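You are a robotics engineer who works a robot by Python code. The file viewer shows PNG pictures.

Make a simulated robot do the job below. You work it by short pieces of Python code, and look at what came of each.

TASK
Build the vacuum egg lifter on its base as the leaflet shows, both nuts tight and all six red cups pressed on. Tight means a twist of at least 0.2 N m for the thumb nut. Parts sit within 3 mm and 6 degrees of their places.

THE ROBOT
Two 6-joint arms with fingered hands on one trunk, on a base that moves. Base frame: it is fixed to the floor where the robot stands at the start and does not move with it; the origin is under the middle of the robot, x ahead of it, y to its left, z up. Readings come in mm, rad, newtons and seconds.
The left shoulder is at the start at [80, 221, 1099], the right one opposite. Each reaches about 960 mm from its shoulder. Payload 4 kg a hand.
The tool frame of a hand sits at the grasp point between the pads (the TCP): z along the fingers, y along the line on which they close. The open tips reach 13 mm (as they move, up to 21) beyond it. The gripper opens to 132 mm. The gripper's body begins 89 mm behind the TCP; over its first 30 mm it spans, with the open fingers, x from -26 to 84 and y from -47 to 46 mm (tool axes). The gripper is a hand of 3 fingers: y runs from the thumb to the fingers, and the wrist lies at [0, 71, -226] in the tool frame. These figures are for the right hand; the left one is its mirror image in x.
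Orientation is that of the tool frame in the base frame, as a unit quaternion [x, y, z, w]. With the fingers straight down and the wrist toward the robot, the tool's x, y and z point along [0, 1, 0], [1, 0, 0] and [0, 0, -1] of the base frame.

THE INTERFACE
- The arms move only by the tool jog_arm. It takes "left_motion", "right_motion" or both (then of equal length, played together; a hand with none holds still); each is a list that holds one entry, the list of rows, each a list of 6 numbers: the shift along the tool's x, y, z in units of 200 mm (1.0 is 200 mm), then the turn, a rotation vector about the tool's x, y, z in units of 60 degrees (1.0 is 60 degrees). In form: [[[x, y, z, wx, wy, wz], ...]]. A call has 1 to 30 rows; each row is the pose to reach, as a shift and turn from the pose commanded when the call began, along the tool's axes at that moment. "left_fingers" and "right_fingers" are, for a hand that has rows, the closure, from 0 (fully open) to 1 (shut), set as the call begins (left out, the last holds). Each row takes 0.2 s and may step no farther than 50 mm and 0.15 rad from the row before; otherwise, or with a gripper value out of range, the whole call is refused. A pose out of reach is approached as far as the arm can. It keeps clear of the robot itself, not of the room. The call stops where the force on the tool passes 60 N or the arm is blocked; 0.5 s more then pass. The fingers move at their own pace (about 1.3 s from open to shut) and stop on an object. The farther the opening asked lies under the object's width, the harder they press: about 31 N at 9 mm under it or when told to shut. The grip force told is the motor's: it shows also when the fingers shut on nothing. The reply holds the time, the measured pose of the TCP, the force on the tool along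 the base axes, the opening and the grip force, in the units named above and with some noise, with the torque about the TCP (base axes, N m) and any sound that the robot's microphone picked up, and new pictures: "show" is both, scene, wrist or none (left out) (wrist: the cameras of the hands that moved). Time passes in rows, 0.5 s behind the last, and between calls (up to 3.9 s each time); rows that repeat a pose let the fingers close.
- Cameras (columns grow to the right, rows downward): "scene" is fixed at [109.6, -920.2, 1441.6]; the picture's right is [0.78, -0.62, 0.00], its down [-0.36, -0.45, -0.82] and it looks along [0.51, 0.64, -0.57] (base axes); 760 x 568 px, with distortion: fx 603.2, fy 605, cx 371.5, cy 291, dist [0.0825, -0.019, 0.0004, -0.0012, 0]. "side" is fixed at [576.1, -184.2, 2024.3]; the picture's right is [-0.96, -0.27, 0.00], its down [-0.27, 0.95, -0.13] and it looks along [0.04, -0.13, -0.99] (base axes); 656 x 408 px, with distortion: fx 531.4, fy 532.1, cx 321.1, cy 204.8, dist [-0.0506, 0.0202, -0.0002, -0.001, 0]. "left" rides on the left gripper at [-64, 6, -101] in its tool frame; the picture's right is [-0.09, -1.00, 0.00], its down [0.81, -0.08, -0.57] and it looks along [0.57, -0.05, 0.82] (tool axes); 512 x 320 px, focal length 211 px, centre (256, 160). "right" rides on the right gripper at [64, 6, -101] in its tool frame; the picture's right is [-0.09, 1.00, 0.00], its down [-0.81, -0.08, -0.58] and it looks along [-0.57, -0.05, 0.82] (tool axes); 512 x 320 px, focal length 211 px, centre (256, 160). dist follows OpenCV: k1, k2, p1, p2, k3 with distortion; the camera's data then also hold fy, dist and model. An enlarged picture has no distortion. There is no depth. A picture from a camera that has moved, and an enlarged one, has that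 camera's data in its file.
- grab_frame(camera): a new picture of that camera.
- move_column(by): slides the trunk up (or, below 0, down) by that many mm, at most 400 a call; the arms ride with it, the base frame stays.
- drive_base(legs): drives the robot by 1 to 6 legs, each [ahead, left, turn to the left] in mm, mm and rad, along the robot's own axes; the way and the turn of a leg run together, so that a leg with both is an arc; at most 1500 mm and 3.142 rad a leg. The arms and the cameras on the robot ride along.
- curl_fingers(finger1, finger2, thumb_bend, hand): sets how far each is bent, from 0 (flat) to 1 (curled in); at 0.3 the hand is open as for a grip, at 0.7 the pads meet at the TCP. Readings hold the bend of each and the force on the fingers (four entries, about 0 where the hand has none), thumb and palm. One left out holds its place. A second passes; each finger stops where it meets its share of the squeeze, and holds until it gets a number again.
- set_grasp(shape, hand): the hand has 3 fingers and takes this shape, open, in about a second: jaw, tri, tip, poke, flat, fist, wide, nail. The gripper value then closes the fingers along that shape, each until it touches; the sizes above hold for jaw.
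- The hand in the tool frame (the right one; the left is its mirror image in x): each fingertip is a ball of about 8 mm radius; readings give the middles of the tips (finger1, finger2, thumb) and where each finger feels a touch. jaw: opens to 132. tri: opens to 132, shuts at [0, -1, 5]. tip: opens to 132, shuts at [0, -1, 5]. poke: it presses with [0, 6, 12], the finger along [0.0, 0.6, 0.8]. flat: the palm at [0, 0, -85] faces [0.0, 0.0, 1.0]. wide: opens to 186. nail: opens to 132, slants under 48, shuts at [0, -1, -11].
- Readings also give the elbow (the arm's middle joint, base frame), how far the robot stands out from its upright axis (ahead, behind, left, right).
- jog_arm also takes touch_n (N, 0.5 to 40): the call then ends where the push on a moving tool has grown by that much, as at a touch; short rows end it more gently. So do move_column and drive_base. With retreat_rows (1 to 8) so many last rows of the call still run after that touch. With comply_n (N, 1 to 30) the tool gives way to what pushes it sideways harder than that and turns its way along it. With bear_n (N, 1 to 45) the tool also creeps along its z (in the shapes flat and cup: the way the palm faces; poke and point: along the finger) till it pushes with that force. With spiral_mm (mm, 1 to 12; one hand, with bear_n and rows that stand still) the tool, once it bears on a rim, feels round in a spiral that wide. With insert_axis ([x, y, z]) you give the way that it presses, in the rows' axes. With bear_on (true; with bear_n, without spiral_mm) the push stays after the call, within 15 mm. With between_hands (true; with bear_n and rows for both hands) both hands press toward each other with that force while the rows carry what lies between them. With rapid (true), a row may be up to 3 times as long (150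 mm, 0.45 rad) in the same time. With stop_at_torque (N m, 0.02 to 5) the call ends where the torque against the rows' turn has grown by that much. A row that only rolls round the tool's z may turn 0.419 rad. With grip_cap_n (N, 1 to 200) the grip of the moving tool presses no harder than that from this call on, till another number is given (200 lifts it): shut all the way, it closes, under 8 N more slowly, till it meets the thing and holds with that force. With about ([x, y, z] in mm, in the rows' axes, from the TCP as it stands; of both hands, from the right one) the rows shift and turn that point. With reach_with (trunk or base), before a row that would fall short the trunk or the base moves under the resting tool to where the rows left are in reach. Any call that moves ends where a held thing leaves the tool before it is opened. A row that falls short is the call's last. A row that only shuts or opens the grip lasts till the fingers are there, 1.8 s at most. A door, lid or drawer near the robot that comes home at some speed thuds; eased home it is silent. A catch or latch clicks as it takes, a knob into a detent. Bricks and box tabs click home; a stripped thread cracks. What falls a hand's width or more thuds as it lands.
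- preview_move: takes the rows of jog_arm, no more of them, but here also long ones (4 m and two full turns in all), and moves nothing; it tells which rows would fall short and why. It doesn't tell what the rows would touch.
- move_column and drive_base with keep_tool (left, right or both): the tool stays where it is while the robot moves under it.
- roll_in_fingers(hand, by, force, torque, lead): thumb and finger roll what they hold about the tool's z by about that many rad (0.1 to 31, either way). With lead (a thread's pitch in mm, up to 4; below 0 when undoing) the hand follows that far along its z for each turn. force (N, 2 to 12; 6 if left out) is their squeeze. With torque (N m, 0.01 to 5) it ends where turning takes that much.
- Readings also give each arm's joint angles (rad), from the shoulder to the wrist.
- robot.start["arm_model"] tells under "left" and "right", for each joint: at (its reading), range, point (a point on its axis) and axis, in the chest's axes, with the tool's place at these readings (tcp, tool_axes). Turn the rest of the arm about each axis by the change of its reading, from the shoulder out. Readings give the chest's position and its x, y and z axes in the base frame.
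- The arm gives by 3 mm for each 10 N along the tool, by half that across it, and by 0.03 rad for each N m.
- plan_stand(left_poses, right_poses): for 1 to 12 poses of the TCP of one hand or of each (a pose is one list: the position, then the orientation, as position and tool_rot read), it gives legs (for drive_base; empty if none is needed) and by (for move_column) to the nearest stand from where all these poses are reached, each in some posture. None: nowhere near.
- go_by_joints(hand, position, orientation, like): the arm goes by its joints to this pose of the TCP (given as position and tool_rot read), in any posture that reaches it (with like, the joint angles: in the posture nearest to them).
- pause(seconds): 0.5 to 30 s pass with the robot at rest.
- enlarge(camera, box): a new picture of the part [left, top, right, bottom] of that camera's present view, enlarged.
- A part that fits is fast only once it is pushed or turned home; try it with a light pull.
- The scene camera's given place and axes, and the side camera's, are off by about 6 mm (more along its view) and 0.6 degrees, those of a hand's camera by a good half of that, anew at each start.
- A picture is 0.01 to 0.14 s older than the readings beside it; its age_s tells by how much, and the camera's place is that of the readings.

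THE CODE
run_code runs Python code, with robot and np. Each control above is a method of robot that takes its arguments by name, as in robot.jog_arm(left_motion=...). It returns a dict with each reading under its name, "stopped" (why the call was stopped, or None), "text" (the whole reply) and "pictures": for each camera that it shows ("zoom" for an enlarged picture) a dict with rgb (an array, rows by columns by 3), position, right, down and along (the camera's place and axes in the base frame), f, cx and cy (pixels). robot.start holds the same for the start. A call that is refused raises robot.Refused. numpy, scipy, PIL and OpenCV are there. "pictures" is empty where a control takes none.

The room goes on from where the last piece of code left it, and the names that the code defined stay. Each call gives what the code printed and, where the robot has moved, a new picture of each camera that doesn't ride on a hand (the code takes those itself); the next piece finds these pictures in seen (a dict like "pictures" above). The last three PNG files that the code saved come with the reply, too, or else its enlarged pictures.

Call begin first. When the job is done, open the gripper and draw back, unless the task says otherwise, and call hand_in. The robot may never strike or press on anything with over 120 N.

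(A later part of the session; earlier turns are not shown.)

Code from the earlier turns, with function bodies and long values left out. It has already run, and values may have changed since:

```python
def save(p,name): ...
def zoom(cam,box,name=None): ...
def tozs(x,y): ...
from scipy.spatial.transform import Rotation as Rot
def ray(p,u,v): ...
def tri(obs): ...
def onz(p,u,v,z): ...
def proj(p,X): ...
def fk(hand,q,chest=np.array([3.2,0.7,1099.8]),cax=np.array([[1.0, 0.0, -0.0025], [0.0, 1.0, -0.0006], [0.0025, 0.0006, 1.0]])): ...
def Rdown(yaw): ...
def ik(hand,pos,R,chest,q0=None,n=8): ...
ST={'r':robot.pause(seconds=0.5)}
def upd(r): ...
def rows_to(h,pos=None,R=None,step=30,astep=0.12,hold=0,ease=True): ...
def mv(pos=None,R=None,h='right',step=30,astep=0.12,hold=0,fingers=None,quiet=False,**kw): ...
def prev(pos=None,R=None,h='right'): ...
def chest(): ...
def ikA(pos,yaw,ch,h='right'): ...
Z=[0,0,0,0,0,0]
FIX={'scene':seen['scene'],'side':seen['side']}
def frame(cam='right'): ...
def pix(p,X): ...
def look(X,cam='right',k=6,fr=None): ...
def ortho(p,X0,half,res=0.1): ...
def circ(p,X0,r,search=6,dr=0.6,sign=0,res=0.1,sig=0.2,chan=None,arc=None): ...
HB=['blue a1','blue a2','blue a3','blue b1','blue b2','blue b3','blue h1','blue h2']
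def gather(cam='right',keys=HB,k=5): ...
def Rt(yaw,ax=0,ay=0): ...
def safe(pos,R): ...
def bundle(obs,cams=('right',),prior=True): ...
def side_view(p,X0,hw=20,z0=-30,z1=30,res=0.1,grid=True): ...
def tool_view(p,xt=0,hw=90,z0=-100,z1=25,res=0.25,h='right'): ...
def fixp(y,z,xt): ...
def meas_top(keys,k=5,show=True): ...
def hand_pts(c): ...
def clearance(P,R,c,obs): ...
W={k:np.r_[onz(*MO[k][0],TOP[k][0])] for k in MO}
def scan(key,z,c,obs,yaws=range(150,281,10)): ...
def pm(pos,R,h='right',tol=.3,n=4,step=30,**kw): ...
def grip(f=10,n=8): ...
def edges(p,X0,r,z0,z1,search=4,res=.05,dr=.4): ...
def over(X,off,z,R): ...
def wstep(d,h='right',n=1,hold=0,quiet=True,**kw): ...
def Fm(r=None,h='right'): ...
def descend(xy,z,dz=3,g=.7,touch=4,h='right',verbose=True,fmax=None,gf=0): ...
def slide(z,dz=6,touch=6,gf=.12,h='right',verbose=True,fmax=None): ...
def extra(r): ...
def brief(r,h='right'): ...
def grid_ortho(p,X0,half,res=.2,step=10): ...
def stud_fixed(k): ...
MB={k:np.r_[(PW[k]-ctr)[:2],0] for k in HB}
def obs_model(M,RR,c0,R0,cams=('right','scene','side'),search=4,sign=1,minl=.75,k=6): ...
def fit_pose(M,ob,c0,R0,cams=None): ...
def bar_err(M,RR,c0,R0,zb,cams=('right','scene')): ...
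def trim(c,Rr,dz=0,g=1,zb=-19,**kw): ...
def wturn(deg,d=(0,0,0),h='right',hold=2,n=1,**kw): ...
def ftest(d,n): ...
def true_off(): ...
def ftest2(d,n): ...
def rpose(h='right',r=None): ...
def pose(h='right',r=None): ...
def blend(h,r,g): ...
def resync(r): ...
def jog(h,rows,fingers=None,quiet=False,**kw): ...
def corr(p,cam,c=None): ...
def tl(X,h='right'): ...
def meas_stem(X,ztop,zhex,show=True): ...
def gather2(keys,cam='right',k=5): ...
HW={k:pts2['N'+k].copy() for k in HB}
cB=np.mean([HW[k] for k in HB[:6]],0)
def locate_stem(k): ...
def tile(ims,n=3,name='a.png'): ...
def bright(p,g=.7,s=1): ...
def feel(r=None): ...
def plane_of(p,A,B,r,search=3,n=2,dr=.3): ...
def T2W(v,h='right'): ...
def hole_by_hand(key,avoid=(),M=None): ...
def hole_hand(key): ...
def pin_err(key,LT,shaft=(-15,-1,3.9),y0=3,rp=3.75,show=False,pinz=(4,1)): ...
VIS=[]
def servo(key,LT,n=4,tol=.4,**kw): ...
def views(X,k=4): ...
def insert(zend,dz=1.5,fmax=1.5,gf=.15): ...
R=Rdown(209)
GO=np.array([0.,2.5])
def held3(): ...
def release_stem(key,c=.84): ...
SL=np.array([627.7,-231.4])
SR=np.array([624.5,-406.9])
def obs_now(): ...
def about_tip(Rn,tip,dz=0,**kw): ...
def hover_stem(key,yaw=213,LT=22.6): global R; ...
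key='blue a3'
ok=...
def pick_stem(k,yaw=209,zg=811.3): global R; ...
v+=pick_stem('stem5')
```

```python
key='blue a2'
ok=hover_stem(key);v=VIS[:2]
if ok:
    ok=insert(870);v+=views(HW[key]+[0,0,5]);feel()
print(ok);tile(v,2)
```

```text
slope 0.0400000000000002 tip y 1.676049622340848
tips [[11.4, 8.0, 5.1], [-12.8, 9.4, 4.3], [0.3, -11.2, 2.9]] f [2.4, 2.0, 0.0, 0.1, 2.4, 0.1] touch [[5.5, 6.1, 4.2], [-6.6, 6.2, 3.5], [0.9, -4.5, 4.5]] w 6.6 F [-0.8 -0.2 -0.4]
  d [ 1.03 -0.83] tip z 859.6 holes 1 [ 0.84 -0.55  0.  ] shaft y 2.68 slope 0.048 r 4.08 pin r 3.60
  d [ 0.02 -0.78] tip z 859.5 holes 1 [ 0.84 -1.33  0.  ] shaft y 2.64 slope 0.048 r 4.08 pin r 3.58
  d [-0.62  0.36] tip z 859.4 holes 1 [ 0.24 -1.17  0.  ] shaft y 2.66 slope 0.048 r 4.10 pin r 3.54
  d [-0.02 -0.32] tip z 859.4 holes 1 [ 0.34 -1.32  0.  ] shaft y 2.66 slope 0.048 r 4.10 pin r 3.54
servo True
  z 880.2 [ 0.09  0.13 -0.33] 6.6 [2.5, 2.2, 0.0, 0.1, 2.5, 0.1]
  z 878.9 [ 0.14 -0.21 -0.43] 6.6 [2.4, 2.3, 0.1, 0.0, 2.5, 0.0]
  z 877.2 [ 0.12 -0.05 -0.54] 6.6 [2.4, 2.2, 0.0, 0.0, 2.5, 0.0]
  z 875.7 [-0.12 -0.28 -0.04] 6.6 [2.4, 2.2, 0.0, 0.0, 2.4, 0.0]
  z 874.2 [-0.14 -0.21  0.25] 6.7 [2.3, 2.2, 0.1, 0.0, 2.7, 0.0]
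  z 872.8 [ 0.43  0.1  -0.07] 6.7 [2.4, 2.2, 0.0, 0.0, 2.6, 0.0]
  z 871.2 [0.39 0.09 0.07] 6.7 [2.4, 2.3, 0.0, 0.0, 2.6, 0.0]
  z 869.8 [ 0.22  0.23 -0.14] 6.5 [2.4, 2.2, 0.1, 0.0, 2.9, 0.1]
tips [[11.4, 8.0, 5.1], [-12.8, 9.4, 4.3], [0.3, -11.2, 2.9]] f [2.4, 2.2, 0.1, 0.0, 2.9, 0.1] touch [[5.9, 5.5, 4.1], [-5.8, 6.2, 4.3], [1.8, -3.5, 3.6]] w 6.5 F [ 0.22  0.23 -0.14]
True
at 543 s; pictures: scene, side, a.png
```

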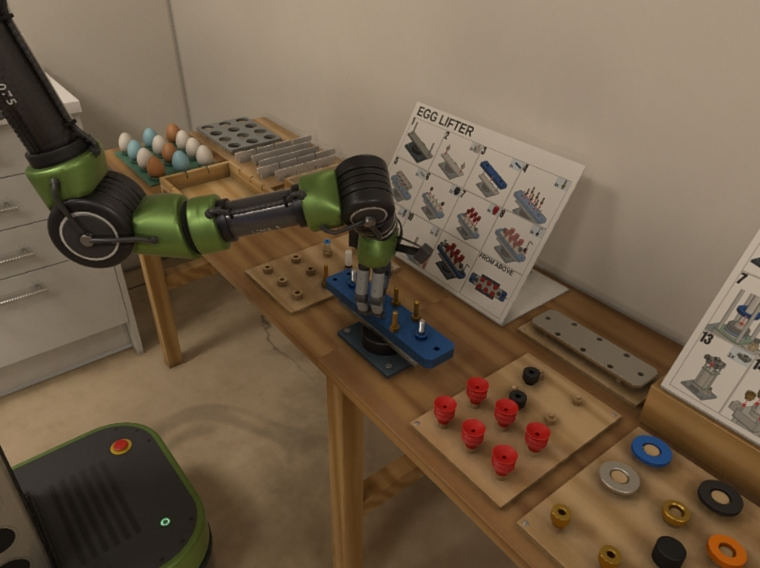

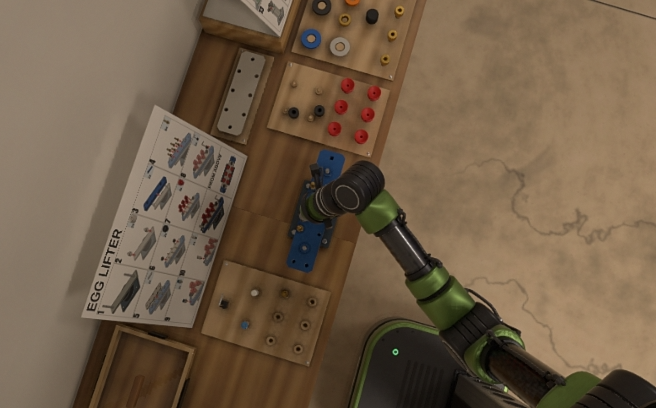

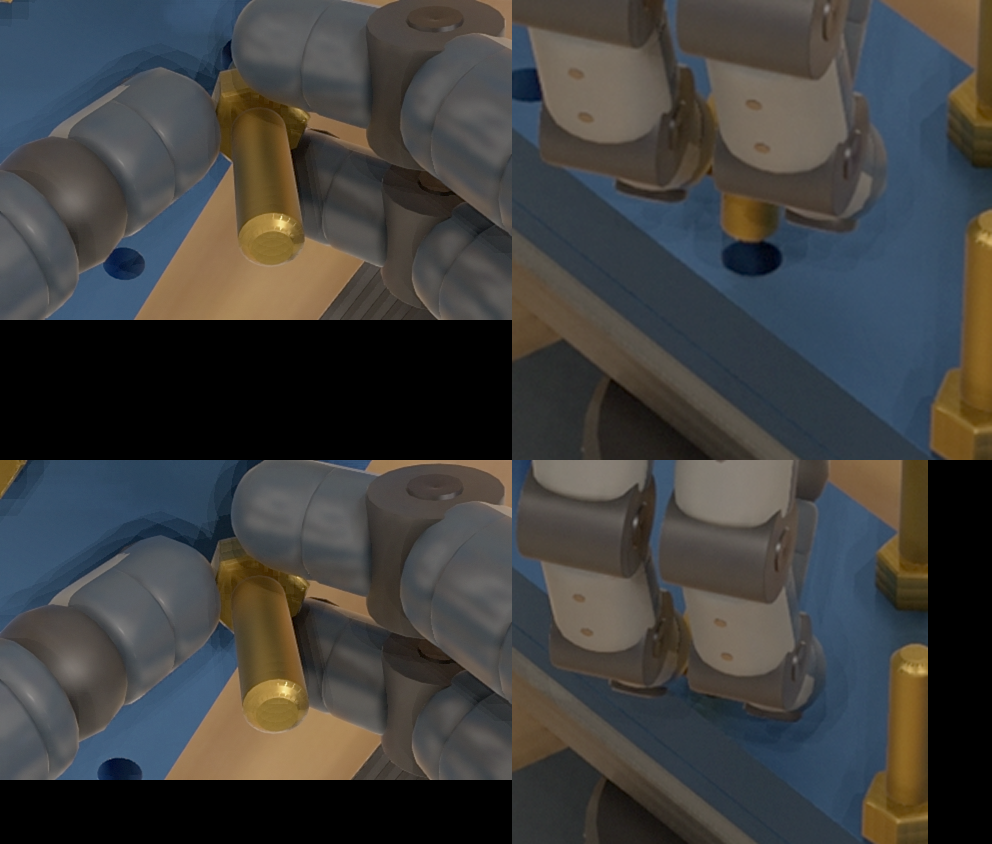

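```python
v=release_stem(key,.85)
v+=pick_stem('stem6');tile(v,2)
```

```text
shaft [ 645.03 -122.16  834.5 ] 3.7750000000000004 top [ 644.24 -120.77  834.5 ] 2.64 0.6111111111111112
holder [ 644.3  -121.39  799.5 ] 9.44 0.7444444444444445
stem at [ 644.42 -121.  ] was [ 644.96 -122.2 ]
tips [[11.4, 13.5, 5.8], [-13.1, 9.1, 5.3], [0.3, -10.7, 3.9]] f [3.0, 2.3, 0.1, 0.1, 4.2, 0.1] touch [[7.6, 8.4, 5.3], [-6.4, 7.7, 9.2], [1.5, -4.9, 5.2]] w 3.5 F [0.27 0.78 0.67]
tips [[12.1, 10.9, 5.4], [-12.8, 7.9, 4.9], [-0.6, -10.1, 4.1]] f [2.9, 2.7, 0.0, 0.0, 4.1, 0.0] touch [[7.6, 7.1, 3.5], [-7.0, 5.5, 4.2], [-0.4, -3.1, 4.8]] w 5.2 F [ 0.99  0.33 -0.08]
at 561 s; pictures: scene, side, a.png
```

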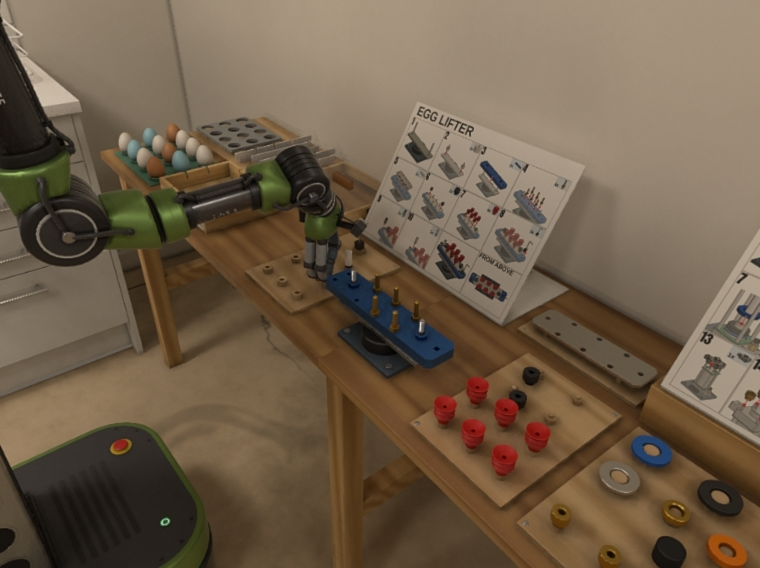

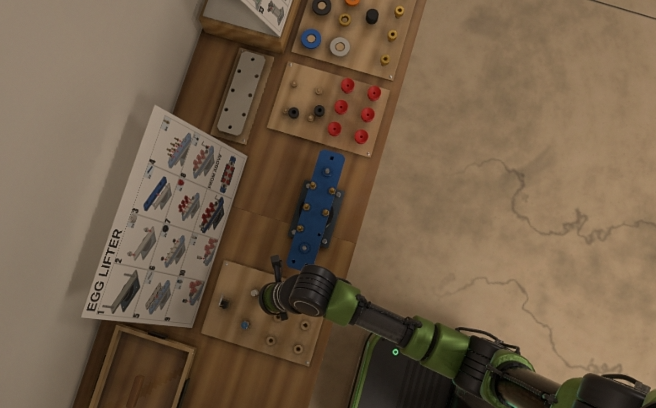

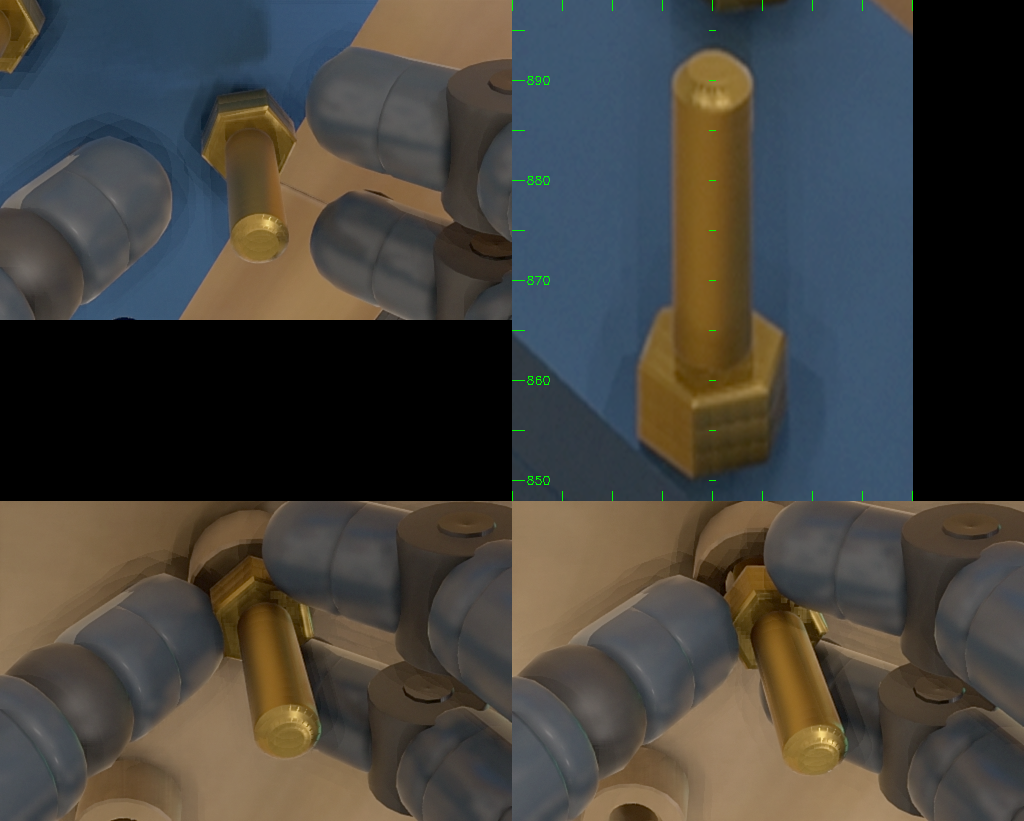

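```python
wstep([0,0,-2],hold=1);jog('right',[Z]*3,fingers=.82,quiet=True);wstep([0,0,15],n=2)
v=pick_stem('stem6',zg=811.6);tile(v,2)
pl=plane_of(look(T2W([0,2,-5]),k=4),T2W([0,3,-15]),T2W([0,3,-1]),3.9);print(pl['sl'])
```

```text
shaft [ 644.29 -122.54  834.5 ] 3.7 top [ 642.99 -120.44  834.5 ] 2.6 0.6333333333333333
holder [ 644.02 -120.87  799.5 ] 9.39 0.6666666666666666
stem at [ 643.55 -121.11] was [ 644.96 -122.2 ]
tips [[12.0, 11.8, 4.8], [-12.7, 7.3, 5.8], [-0.8, -10.2, 3.7]] f [2.7, 3.3, 0.0, 0.1, 4.0, 0.0] touch [[6.2, 7.7, 7.2], [-5.8, 5.6, 10.3], [-0.8, -3.6, 3.9]] w 4.2 F [-0.7   0.08  0.04]
tips [[12.2, 11.8, 4.8], [-11.9, 7.1, 4.3], [0.4, -11.3, 4.1]] f [2.7, 2.4, 0.0, 0.0, 3.6, 0.0] touch [[5.6, 6.7, 5.0], [-6.2, 5.7, 5.4], [-0.1, -2.8, 4.1]] w 3.2 F [-0.07 -0.07 -0.34]
0.008000000000000174
at 576 s; pictures: scene, side, a.png
```

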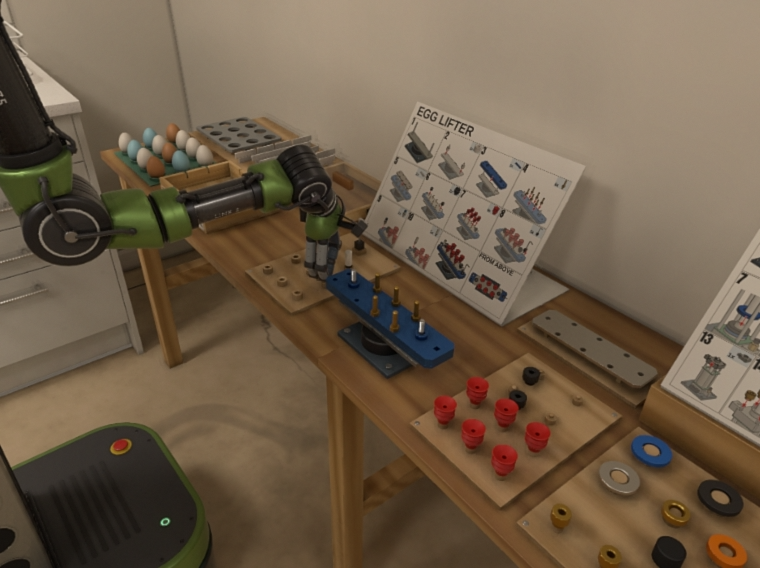

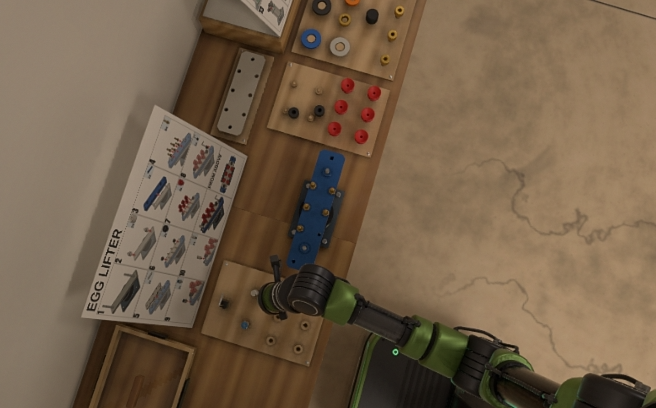

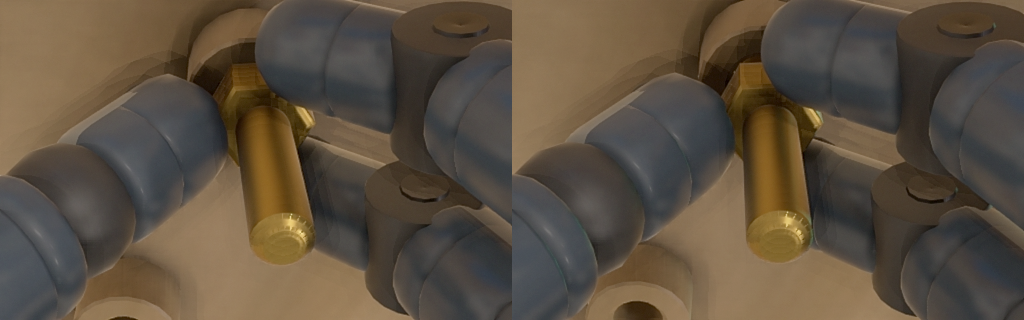

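```python
key='blue a1'
ok=hover_stem(key,211);v=VIS[:2]
if ok:
    ok=insert(870);v+=views(HW[key]+[0,0,5]);feel()
print(ok);tile(v,2)
```

```text
slope 0.08000000000000024 tip y 1.4119608244677164
tips [[12.2, 11.8, 4.8], [-12.3, 7.2, 4.9], [0.4, -11.3, 4.1]] f [2.9, 2.5, 0.0, 0.0, 3.7, 0.0] touch [[6.3, 7.4, 4.7], [-6.2, 4.2, 5.0], [-0.3, -4.0, 4.0]] w 4.3 F [0.1 0.4 0. ]
  d [ 1.22 -0.05] tip z 859.7 holes 1 [ 1.04 -1.06  0.  ] shaft y 3.50 slope 0.068 r 4.20 pin r 3.54
  d [-0.76  1.04] tip z 859.9 holes 1 [0.35 0.03 0.  ] shaft y 3.36 slope 0.068 r 4.14 pin r 3.54
  d [ 0.08 -0.1 ] tip z 859.9 holes 1 [ 0.15 -0.06  0.  ] shaft y 3.53 slope 0.064 r 4.20 pin r 3.54
servo True
  z 880.6 [-0.16  0.23 -0.22] 4.3 [2.9, 2.5, 0.0, 0.0, 3.7, 0.0]
  z 879.2 [-0.14  0.11 -0.59] 4.3 [2.9, 2.4, 0.0, 0.1, 3.7, 0.0]
  z 877.7 [-0.17  0.01 -0.24] 4.3 [2.8, 2.5, 0.0, 0.0, 3.7, 0.0]
  z 876.2 [ 0.02 -0.07 -0.21] 4.3 [2.8, 2.5, 0.1, 0.0, 3.7, 0.0]
  z 874.7 [-0.28  0.34  0.36] 4.3 [2.8, 2.8, 0.0, 0.0, 3.7, 0.0]
  z 873.2 [ 0.54  0.86 -0.03] 4.3 [2.8, 2.8, 0.0, 0.1, 3.8, 0.0]
  z 871.6 [-0.28  0.42  0.43] 5.0 [3.2, 2.7, 0.1, 0.0, 3.8, 0.1]
  z 870.3 [-0.59  0.7  -0.06] 5.3 [3.2, 3.2, 0.0, 0.0, 3.5, 0.0]
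tips [[12.4, 10.2, 4.0], [-12.3, 7.2, 4.9], [0.2, -10.9, 3.8]] f [3.2, 3.2, 0.0, 0.0, 3.5, 0.0] touch [[5.7, 7.4, 4.0], [-6.7, 5.4, 5.1], [-0.3, -4.0, 3.8]] w 5.3 F [-0.59  0.7  -0.06]
True
at 592 s; pictures: scene, side, a.png
```

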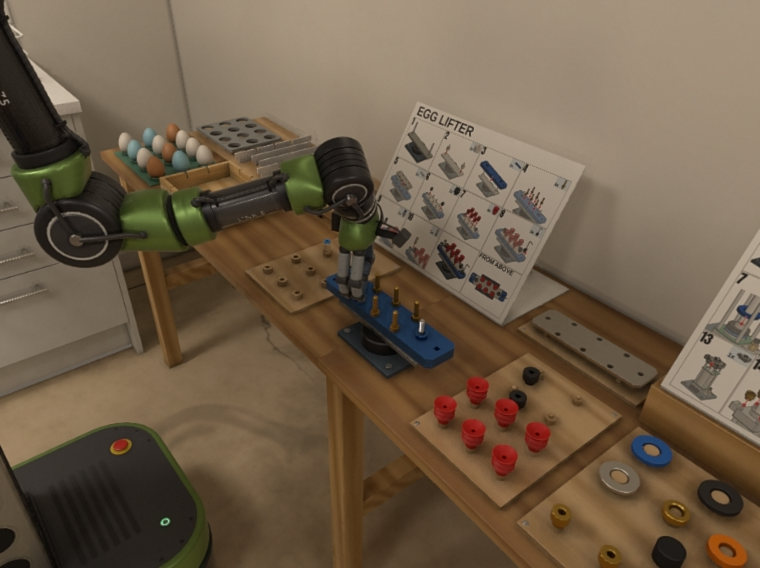

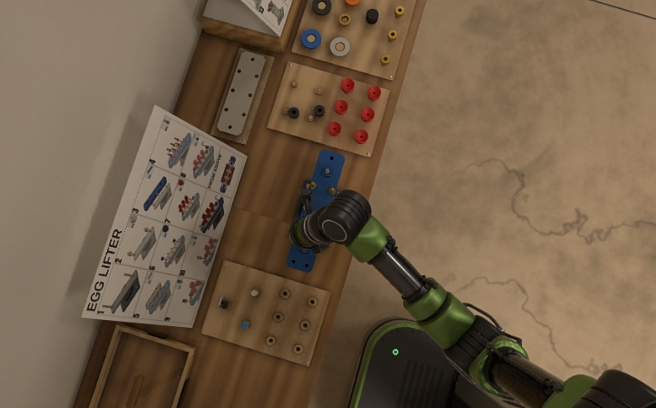

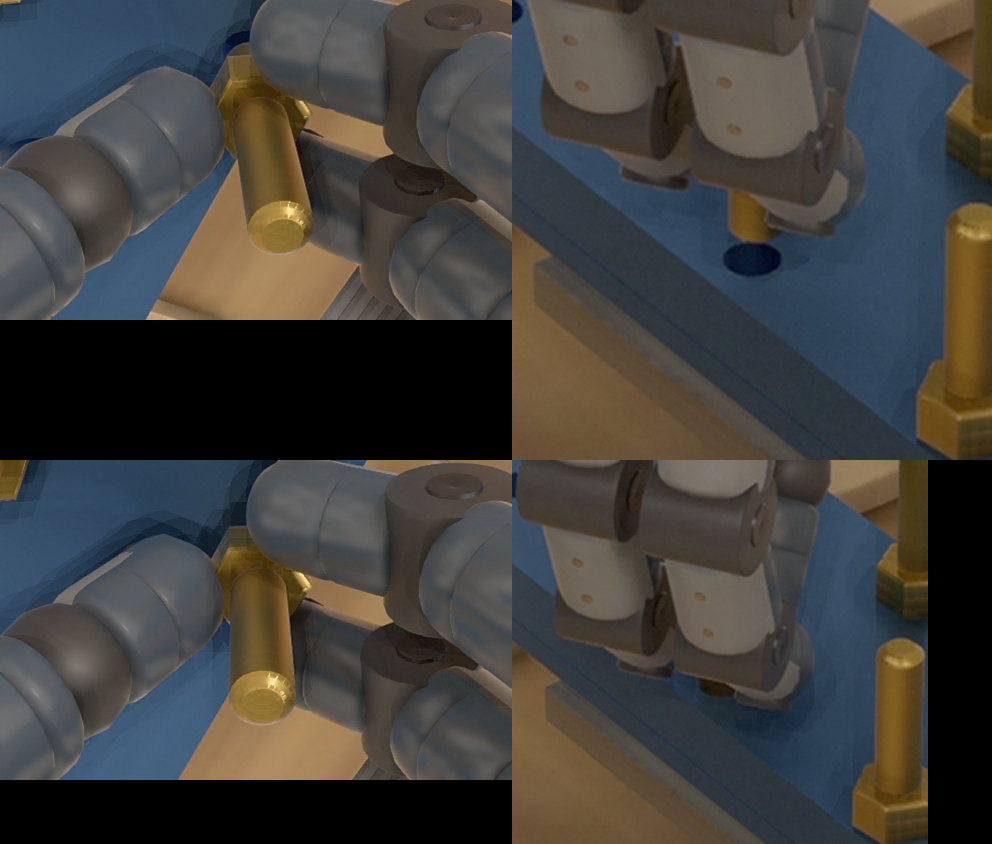

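```python
v=release_stem(key,.86)
mv([640,-150,960],Rdown(205),fingers=.3)
a=look([626,-319,870],'scene',4);b=look([626,-319,870],'side',4)
PL=look([860,-560,800],'scene',4.5);PT=look([860,-560,800],'side',4.5)
tile([a,b,PL,PT],2)
```

```text
r t598 p [ 639.57 -150.53  960.23] yaw 205.2 z [    0    -1 -1000] F [0.6, 0.3, -0.4] w 92.8 g 0.0
at 598 s; pictures: scene, side, a.png
```

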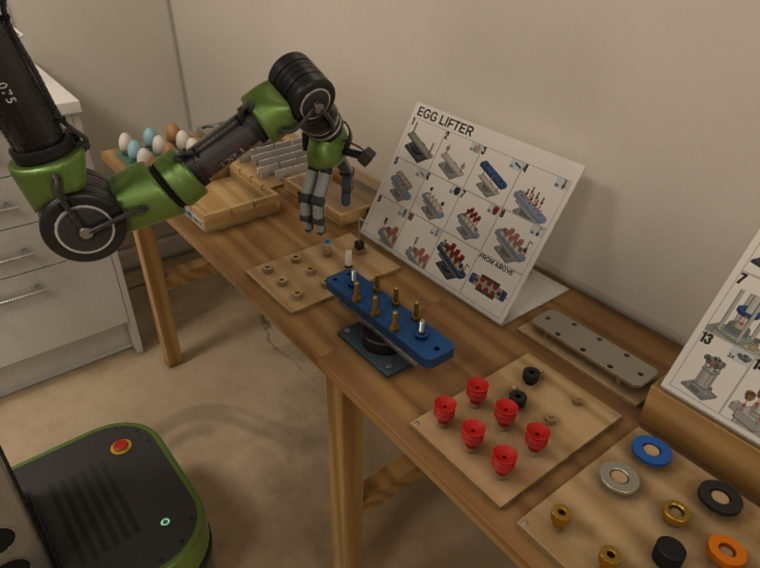

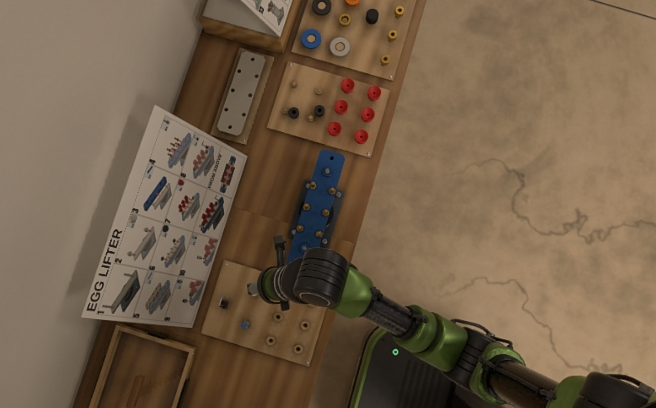

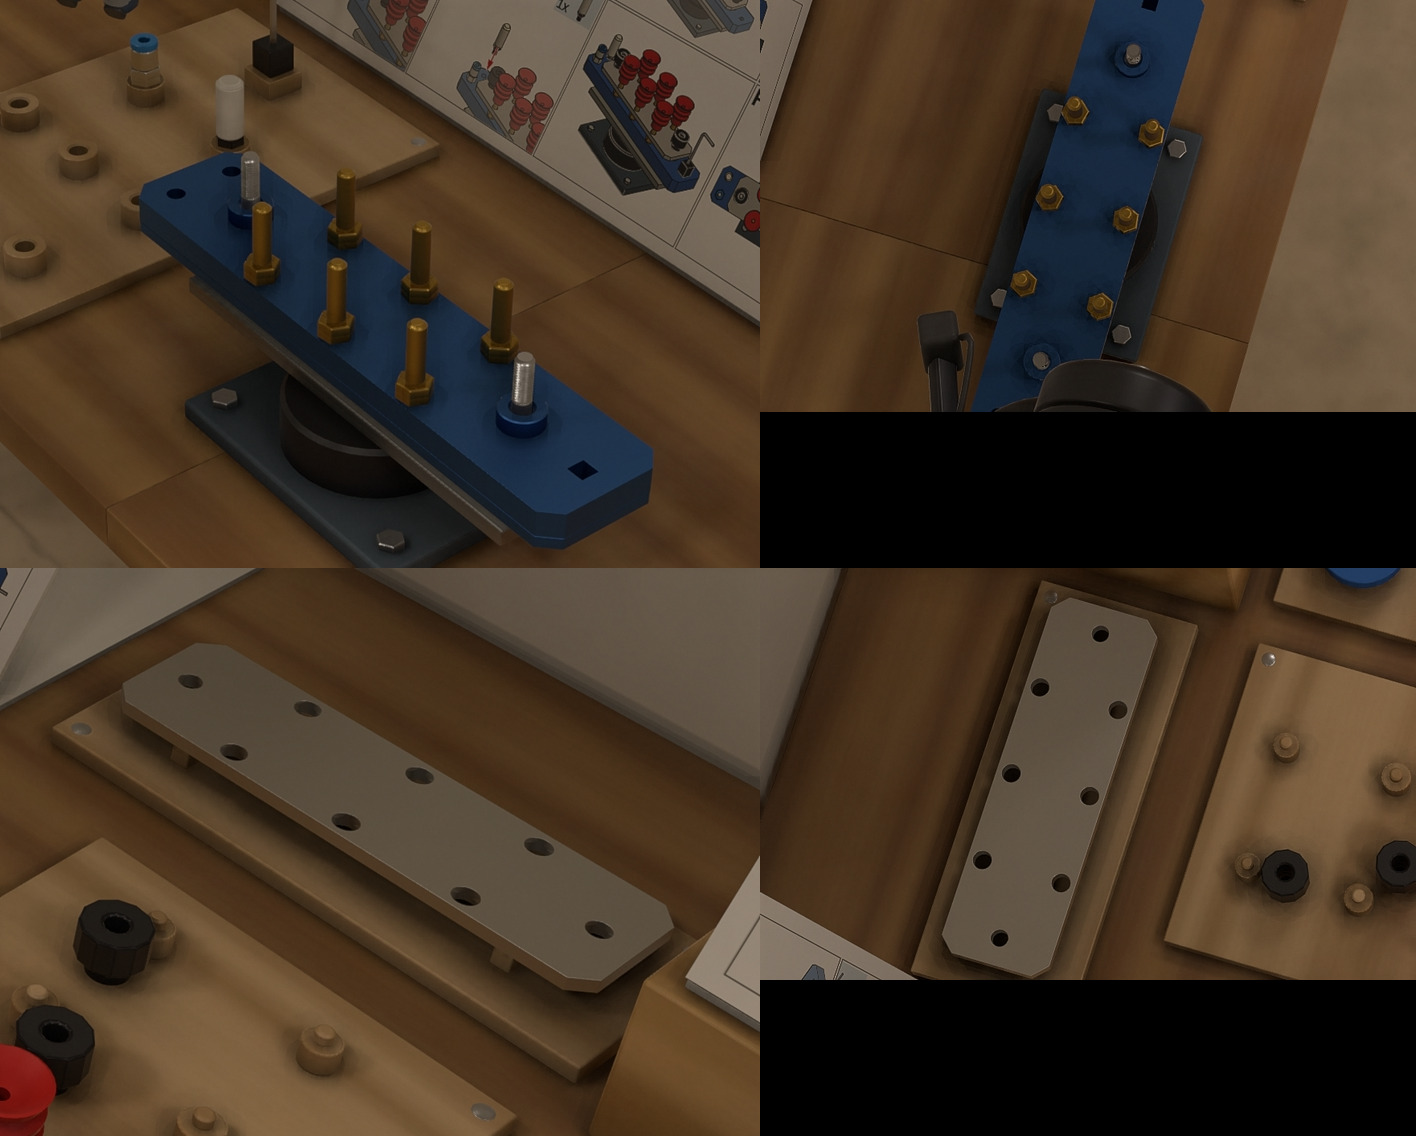

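```python
pp={'L':((190,113),(240,370)),'R':((599,361),(341,66)),'a1':((233,184),(301,315)),'a2':((346,254),(330,228)),'a3':((466,328),(358,142)),'b1':((307,141),(222,292)),'b2':((419,207),(251,205)),'b3':((539,278),(280,119))}
PH={}
for k,(s_,t_) in pp.items():
    X,er=tri([(PL,*s_),(PT,*t_)])
    c1=circ(look(X,'scene'),X,4.8,3,dr=.6);c2=circ(look(X,'side'),X,4.8,3,dr=.6)
    X,er=tri([(c1['p'],*c1['uv']),(c2['p'],*c2['uv'])]);PH[k]=X;print(k,X,er,round(c1['r'],2),round(c2['r'],2))
cP=np.mean(list(PH.values()),0);print(cP,np.linalg.norm(PH['L']-PH['R']),np.degrees(np.arctan2(*(PH['L']-PH['R'])[1::-1])))
X=cP+[-30,0,0]
tile([side_view(look(X,'scene'),X,20,-30,20),grid_ortho(look(cP,'side',2),cP,150,.35,20)],2)
# second leaflet and its block
print([tri([(corr(FIX['scene'],'scene'),*a),(corr(FIX['side'],'side'),*b)])[0] for a,b in [((663,387),(281,35))]])
```

```text
L [ 877.63 -459.49  807.11] [0.12, 0.12] 4.44 4.46
R [ 874.26 -634.73  807.59] [0.14, 0.14] 4.46 4.44
a1 [ 854.93 -497.08  807.29] [0.1, 0.1] 4.79 4.9
a2 [ 854.07 -546.75  807.35] [0.1, 0.1] 4.88 4.9
a3 [ 853.04 -596.5   807.43] [0.07, 0.07] 4.87 4.92
b1 [ 898.49 -497.39  807.04] [0.32, 0.32] 4.93 3.9
b2 [ 897.52 -547.06  807.22] [0.36, 0.36] 4.92 3.85
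b3 [ 896.91 -597.24  807.55] [0.12, 0.12] 4.9 4.87
[ 875.86 -547.03  807.32] 175.2709269307653 88.900138796778
[array([ 817.5 , -693.26,  853.79])]
at 598 s; pictures: a.png
```

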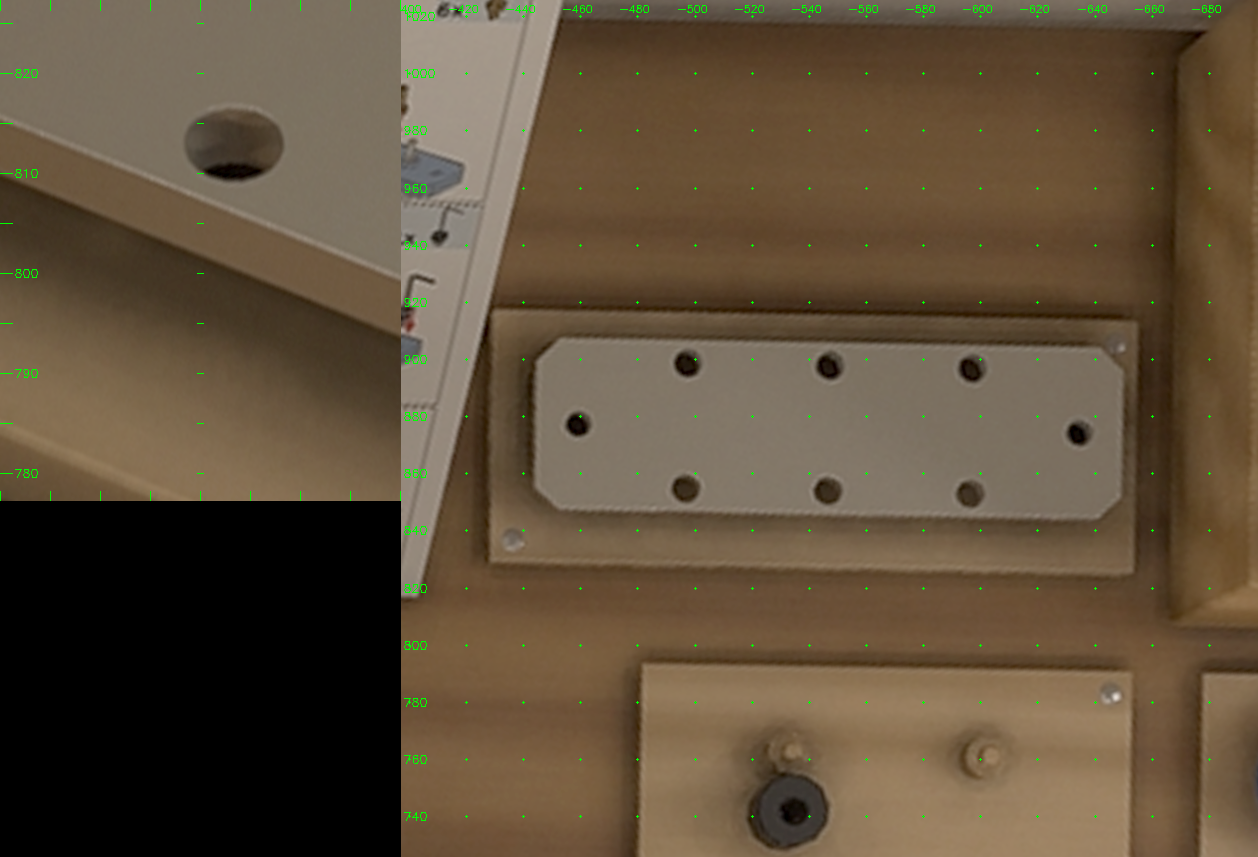

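```python
mv([680,-420,980],Rdown(200),fingers=.4,quiet=True)
r=resync(robot.drive_base(legs=[[0,-230,0]],keep_tool='right'));brief(r);print(r['chest position'])
r=resync(robot.move_column(by=-120,keep_tool='right'));brief(r);print(r['chest position'],r['left_position'])
R=Rdown(178.9)
for z in(900,808):
    q=ikA([876,-547,z],R,chest());print(q,None if q is None else fk('right',q,chest())[2][3])
```

```text
r t605 p [ 680.  -421.2  979.2] yaw 200.0 z [   -3     0 -1000] F [-0.2, 0.2, 0.8] w 78.3 g 0.0  
[126.7, -106.8, 1426.8]
r t608 p [ 678.7 -419.6  979.7] yaw 200.0 z [   -3     0 -1000] F [-0.4, -0.5, -0.7] w 78.3 g 0.1  
[127.5, -105.4, 1309.2] [325.1, 440.1, 827.1]
[ 0.35  0.81  0.    1.01  0.23 -1.16  2.79] [ 484.99 -428.9  1078.79]
[ 0.35  0.81  0.    0.74  0.27 -0.9   2.71] [ 484.73 -428.8  1078.43]
at 608 s; pictures: scene, side
```

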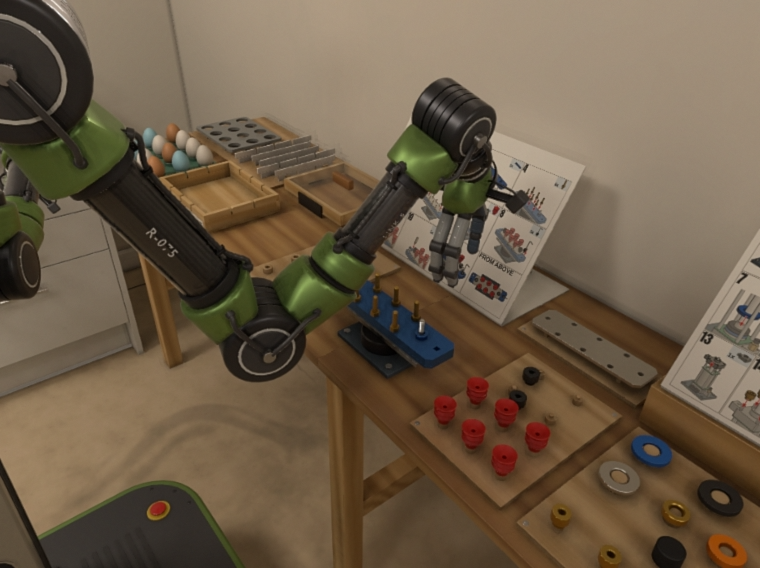

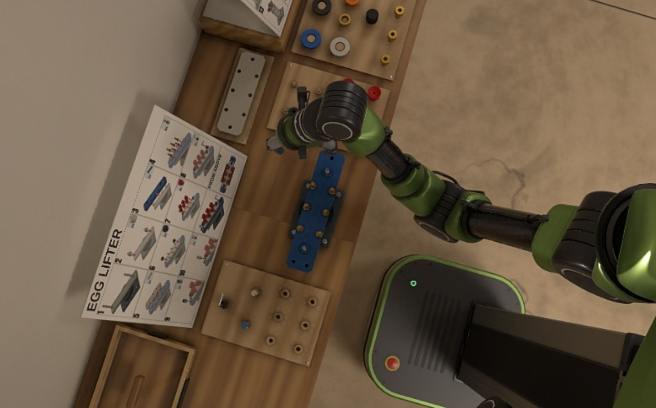

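```python
MP={k[5:]:MB[k].copy() for k in HB[:6]};MP['L']=np.array([0,87.65,0]);MP['R']=np.array([0,-87.65,0])
RP={k:4.9 for k in MP};RP['L']=RP['R']=4.45
RP0=Rot.from_euler('z',-1.1,degrees=True).as_matrix()
mv([760,-545,940],R,quiet=True);mv([876,-547,890],R,quiet=True);mv([876,-547,850],R,step=10,hold=1)
ob,vis=obs_model(MP,RP,cP,RP0,['right'],sign=0)
c,Rr,e,n=fit_pose(MP,ob,cP,RP0);print(c,Rot.from_matrix(Rr).as_euler('xyz',degrees=True),e,n)
tile([frame()]+vis,4)
```

```text
r t612 p [ 876.2  -546.92  850.08] yaw 179.0 z [    0     1 -1000] F [-0.6, -0.5, -0.2] w 79.0 g 0.0  
[ 875.89 -549.35  807.4 ] [-0.04  0.16 -1.43] 0.06598462478228521 6
at 612 s; pictures: scene, side, a.png
```

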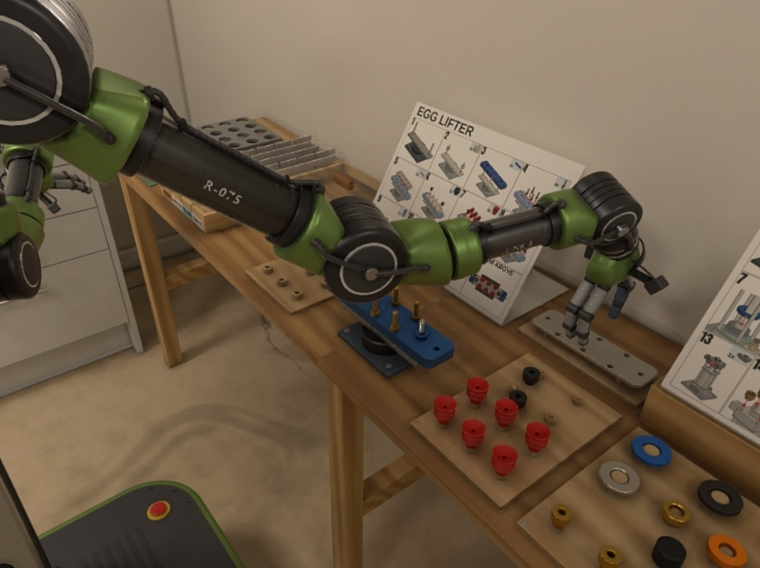

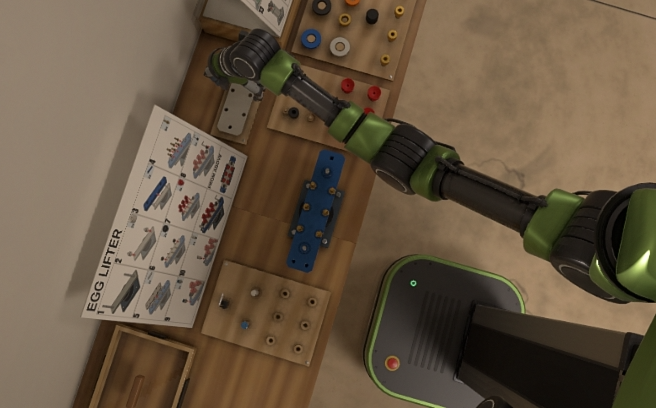

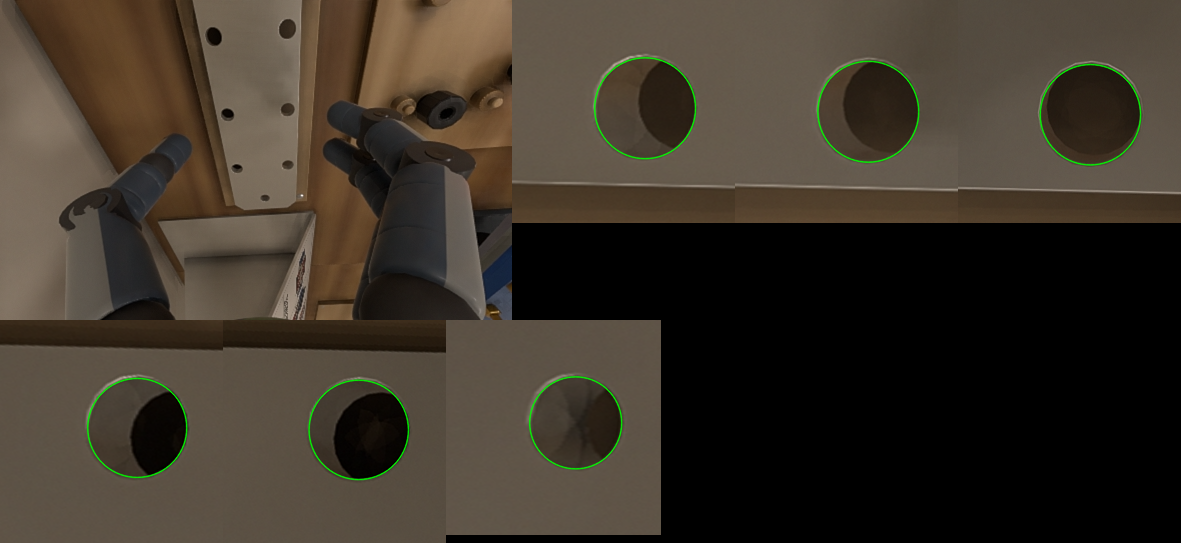

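```python
R=Rdown(178.7)
mv([876.3,-549.3,825],R,fingers=.45,step=10,quiet=True)
mv([876.3,-549.3,808.6],R,step=6,hold=1,touch_n=4)
r=grip(8,8)
r=jog('right',[Z]*4,fingers=1,grip_cap_n=18);feel()
wstep([0,0,12],n=4,hold=3);feel();print(ST['r']['right_torque'])
P,_=pose();c0=np.r_[c[:2],P[2]-1.2]
ob,vis=obs_model(MP,RP,c0,Rr,['right'],sign=0)
c,Rr,e,n=fit_pose(MP,ob,c0,Rr);print(c,Rot.from_matrix(Rr).as_euler('xyz',degrees=True),e,n,tl(c))
tile([frame(),look(c,'scene',4.5)],2)
```

```text
r t614 p [ 876.22 -549.02  808.64] yaw 178.7 z [    1     1 -1000] F [0.2, -0.6, 0.5] w 73.0 g 0.1  
r t618 p [ 876.22 -549.02  808.64] yaw 178.7 z [    1     1 -1000] F [-0.01, 0.05, -0.13] w 55.7 g 8.1  
[[12.5, 35.8, 5.2], [-11.6, 36.1, 4.7], [-0.1, -36.7, 4.0]] [3.7, 4.0, 0.0, 0.0, 7.9, 0.0] [('right_touch', [[11.6, 30.0, 5.4], [-12.0, 29.6, 5.2], [0.1, -29.8, 4.2]])]
r t618 p [ 876.22 -549.02  808.64] yaw 178.7 z [    1     1 -1000] F [0.26, 0.17, -0.07] w 54.9 g 18.4  
tips [[12.5, 35.8, 5.2], [-11.6, 36.1, 4.7], [0.1, -35.5, 4.5]] f [8.6, 8.6, 0.0, 0.0, 17.0, 0.0] touch [[12.1, 30.3, 5.1], [-12.2, 29.9, 5.4], [-0.6, -29.9, 4.7]] w 54.9 F [ 0.26  0.17 -0.07]
tips [[12.5, 35.8, 5.2], [-11.6, 36.1, 4.7], [0.1, -35.5, 4.5]] f [8.6, 8.6, 0.0, 0.1, 17.2, 0.1] touch [[11.8, 29.8, 5.6], [-12.4, 29.1, 5.5], [-0.2, -29.6, 3.5]] w 54.9 F [-0.24 -0.12 -1.41]
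[0.02, -0.02, 0.03]
[ 876.23 -550.57  818.33] [ 0.36 -0.15 -1.31] 0.057020468498503014 5 [ 1.34 -0.14  2.37]
at 620 s; pictures: scene, side, a.png
```

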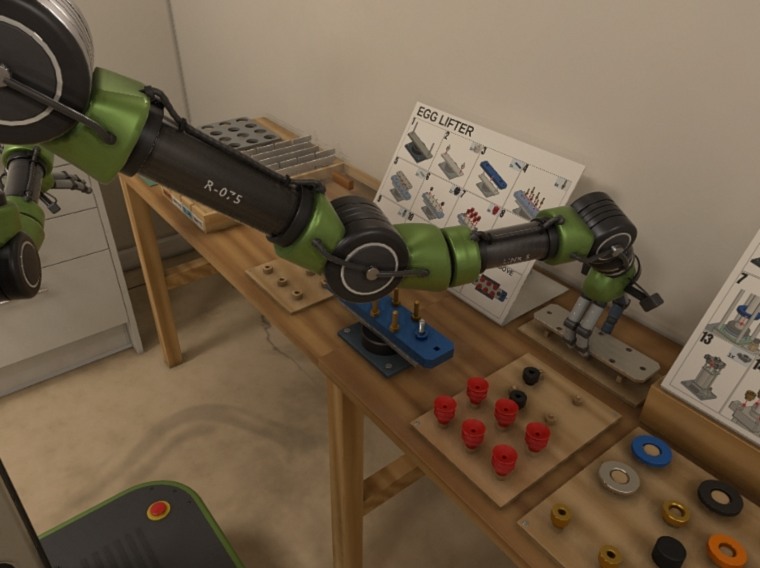

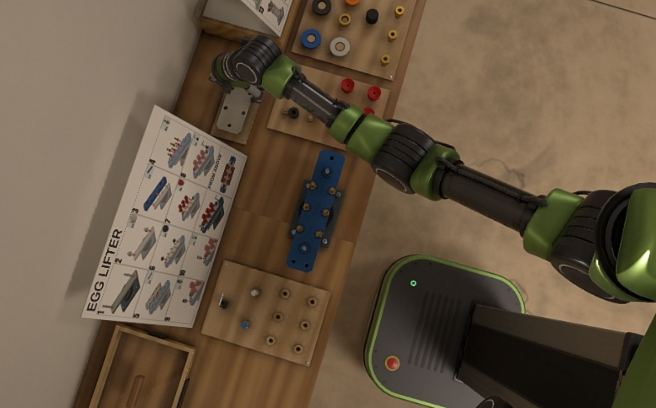

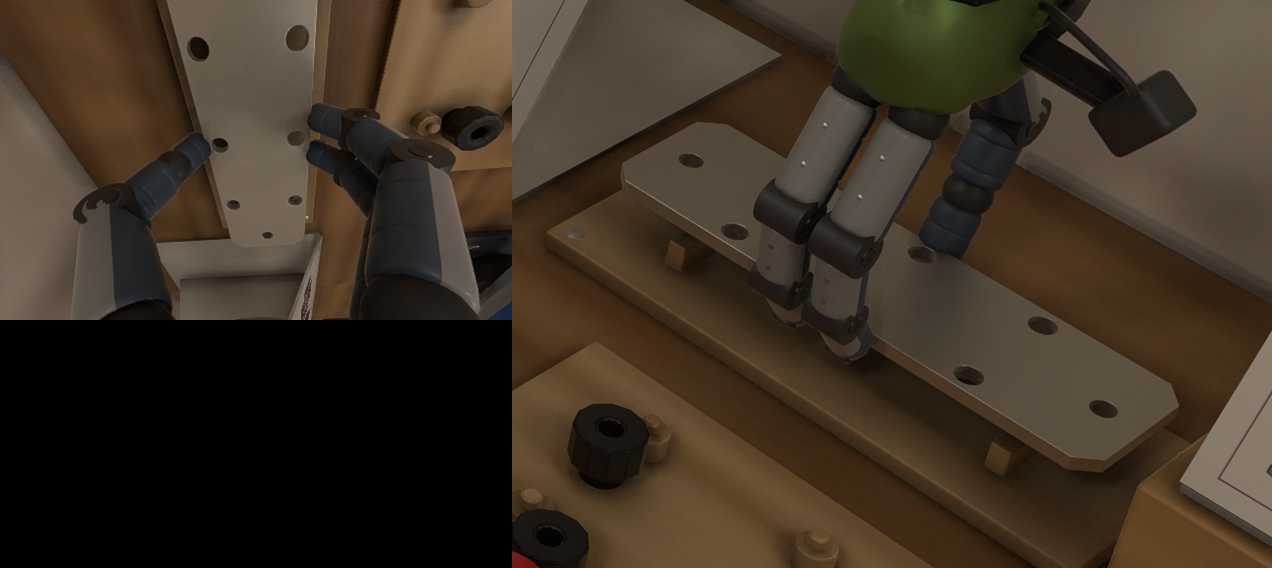

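```python
PT_=tl(c);RT_=pose()[1].T@Rr
mv([876,-549,880],step=12,quiet=True);mv([720,-545,940],step=20,quiet=True)
r=resync(robot.move_column(by=120,keep_tool='right'));brief(r)
r=resync(robot.drive_base(legs=[[0,170,0]],keep_tool='right'));brief(r);print(r['chest position']);feel()
R=Rdown(179)
mv([626.5,-318,935],R,step=20,quiet=True)
mv([626.5,-318,904],R,step=8,hold=2);feel()
Rgoal=Rot.from_euler('z',-1.02,degrees=True).as_matrix()
def plate_err(cams=('right','scene'),show=False):
    global PT_,RT_
    c0=T2W(PT_);R0=pose()[1]@RT_
    ob,vis=obs_model(MP,RP,c0,R0,cams,sign=0,minl=.7)
    out={}
    for cam in cams:
        if sum(o[0]==cam for o in ob)>=4:
            c,Rr,e,n=fit_pose(MP,ob,c0,R0,[cam]);out[cam]=(c,Rr)
            print(' ',cam,c,Rot.from_matrix(Rr).as_euler('xyz',degrees=True),'rms %.2f'%e,n,'err',(c-cB)[:2])
            if cam=='right': PT_=tl(c);RT_=pose()[1].T@Rr
    return out
o=plate_err();print(cB,SL,SR)
tile([bright(frame()),look([626,-319,895],'scene',4)],2)
```

```text
r t626 p [ 719.4 -545.5  940.5] yaw 178.8 z [   -4    -1 -1000] F [0.1, 0.3, -1.5] w 54.8 g 18.0  
r t631 p [ 719.7 -547.9  941.3] yaw 178.8 z [   -3     0 -1000] F [0.0, -0.2, -2.5] w 54.8 g 17.9  
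[128.6, 60.7, 1427.2]
tips [[11.6, 34.2, 4.7], [-12.6, 34.9, 4.4], [0.1, -35.5, 4.5]] f [8.4, 8.5, 0.0, 0.0, 17.0, 0.0] touch [[12.6, 30.0, 4.5], [-12.0, 30.0, 4.9], [0.9, -29.5, 3.9]] w 54.8 F [ 0.  -0.2 -2.5]
r t635 p [ 627.1  -317.43  904.63] yaw 178.9 z [   -1     0 -1000] F [0.34, -0.03, -2.22] w 54.7 g 17.8  
tips [[11.6, 34.2, 4.7], [-12.6, 34.9, 4.4], [0.1, -35.5, 4.5]] f [8.5, 8.4, 0.0, 0.0, 16.9, 0.0] touch [[12.3, 29.6, 5.4], [-12.5, 30.3, 6.0], [-0.3, -29.3, 4.2]] w 54.7 F [ 0.34 -0.03 -2.22]
  right [ 627.45 -318.79  902.  ] [ 0.27 -0.05 -1.06] rms 0.06 7 err [1.35 0.39]
  scene [ 627.28 -317.39  902.56] [-0.21 -0.42 -0.98] rms 0.05 5 err [1.18 1.8 ]
[ 626.1  -319.18  855.5 ] [ 627.7 -231.4] [ 624.5 -406.9]
at 635 s; pictures: scene, side, a.png
```

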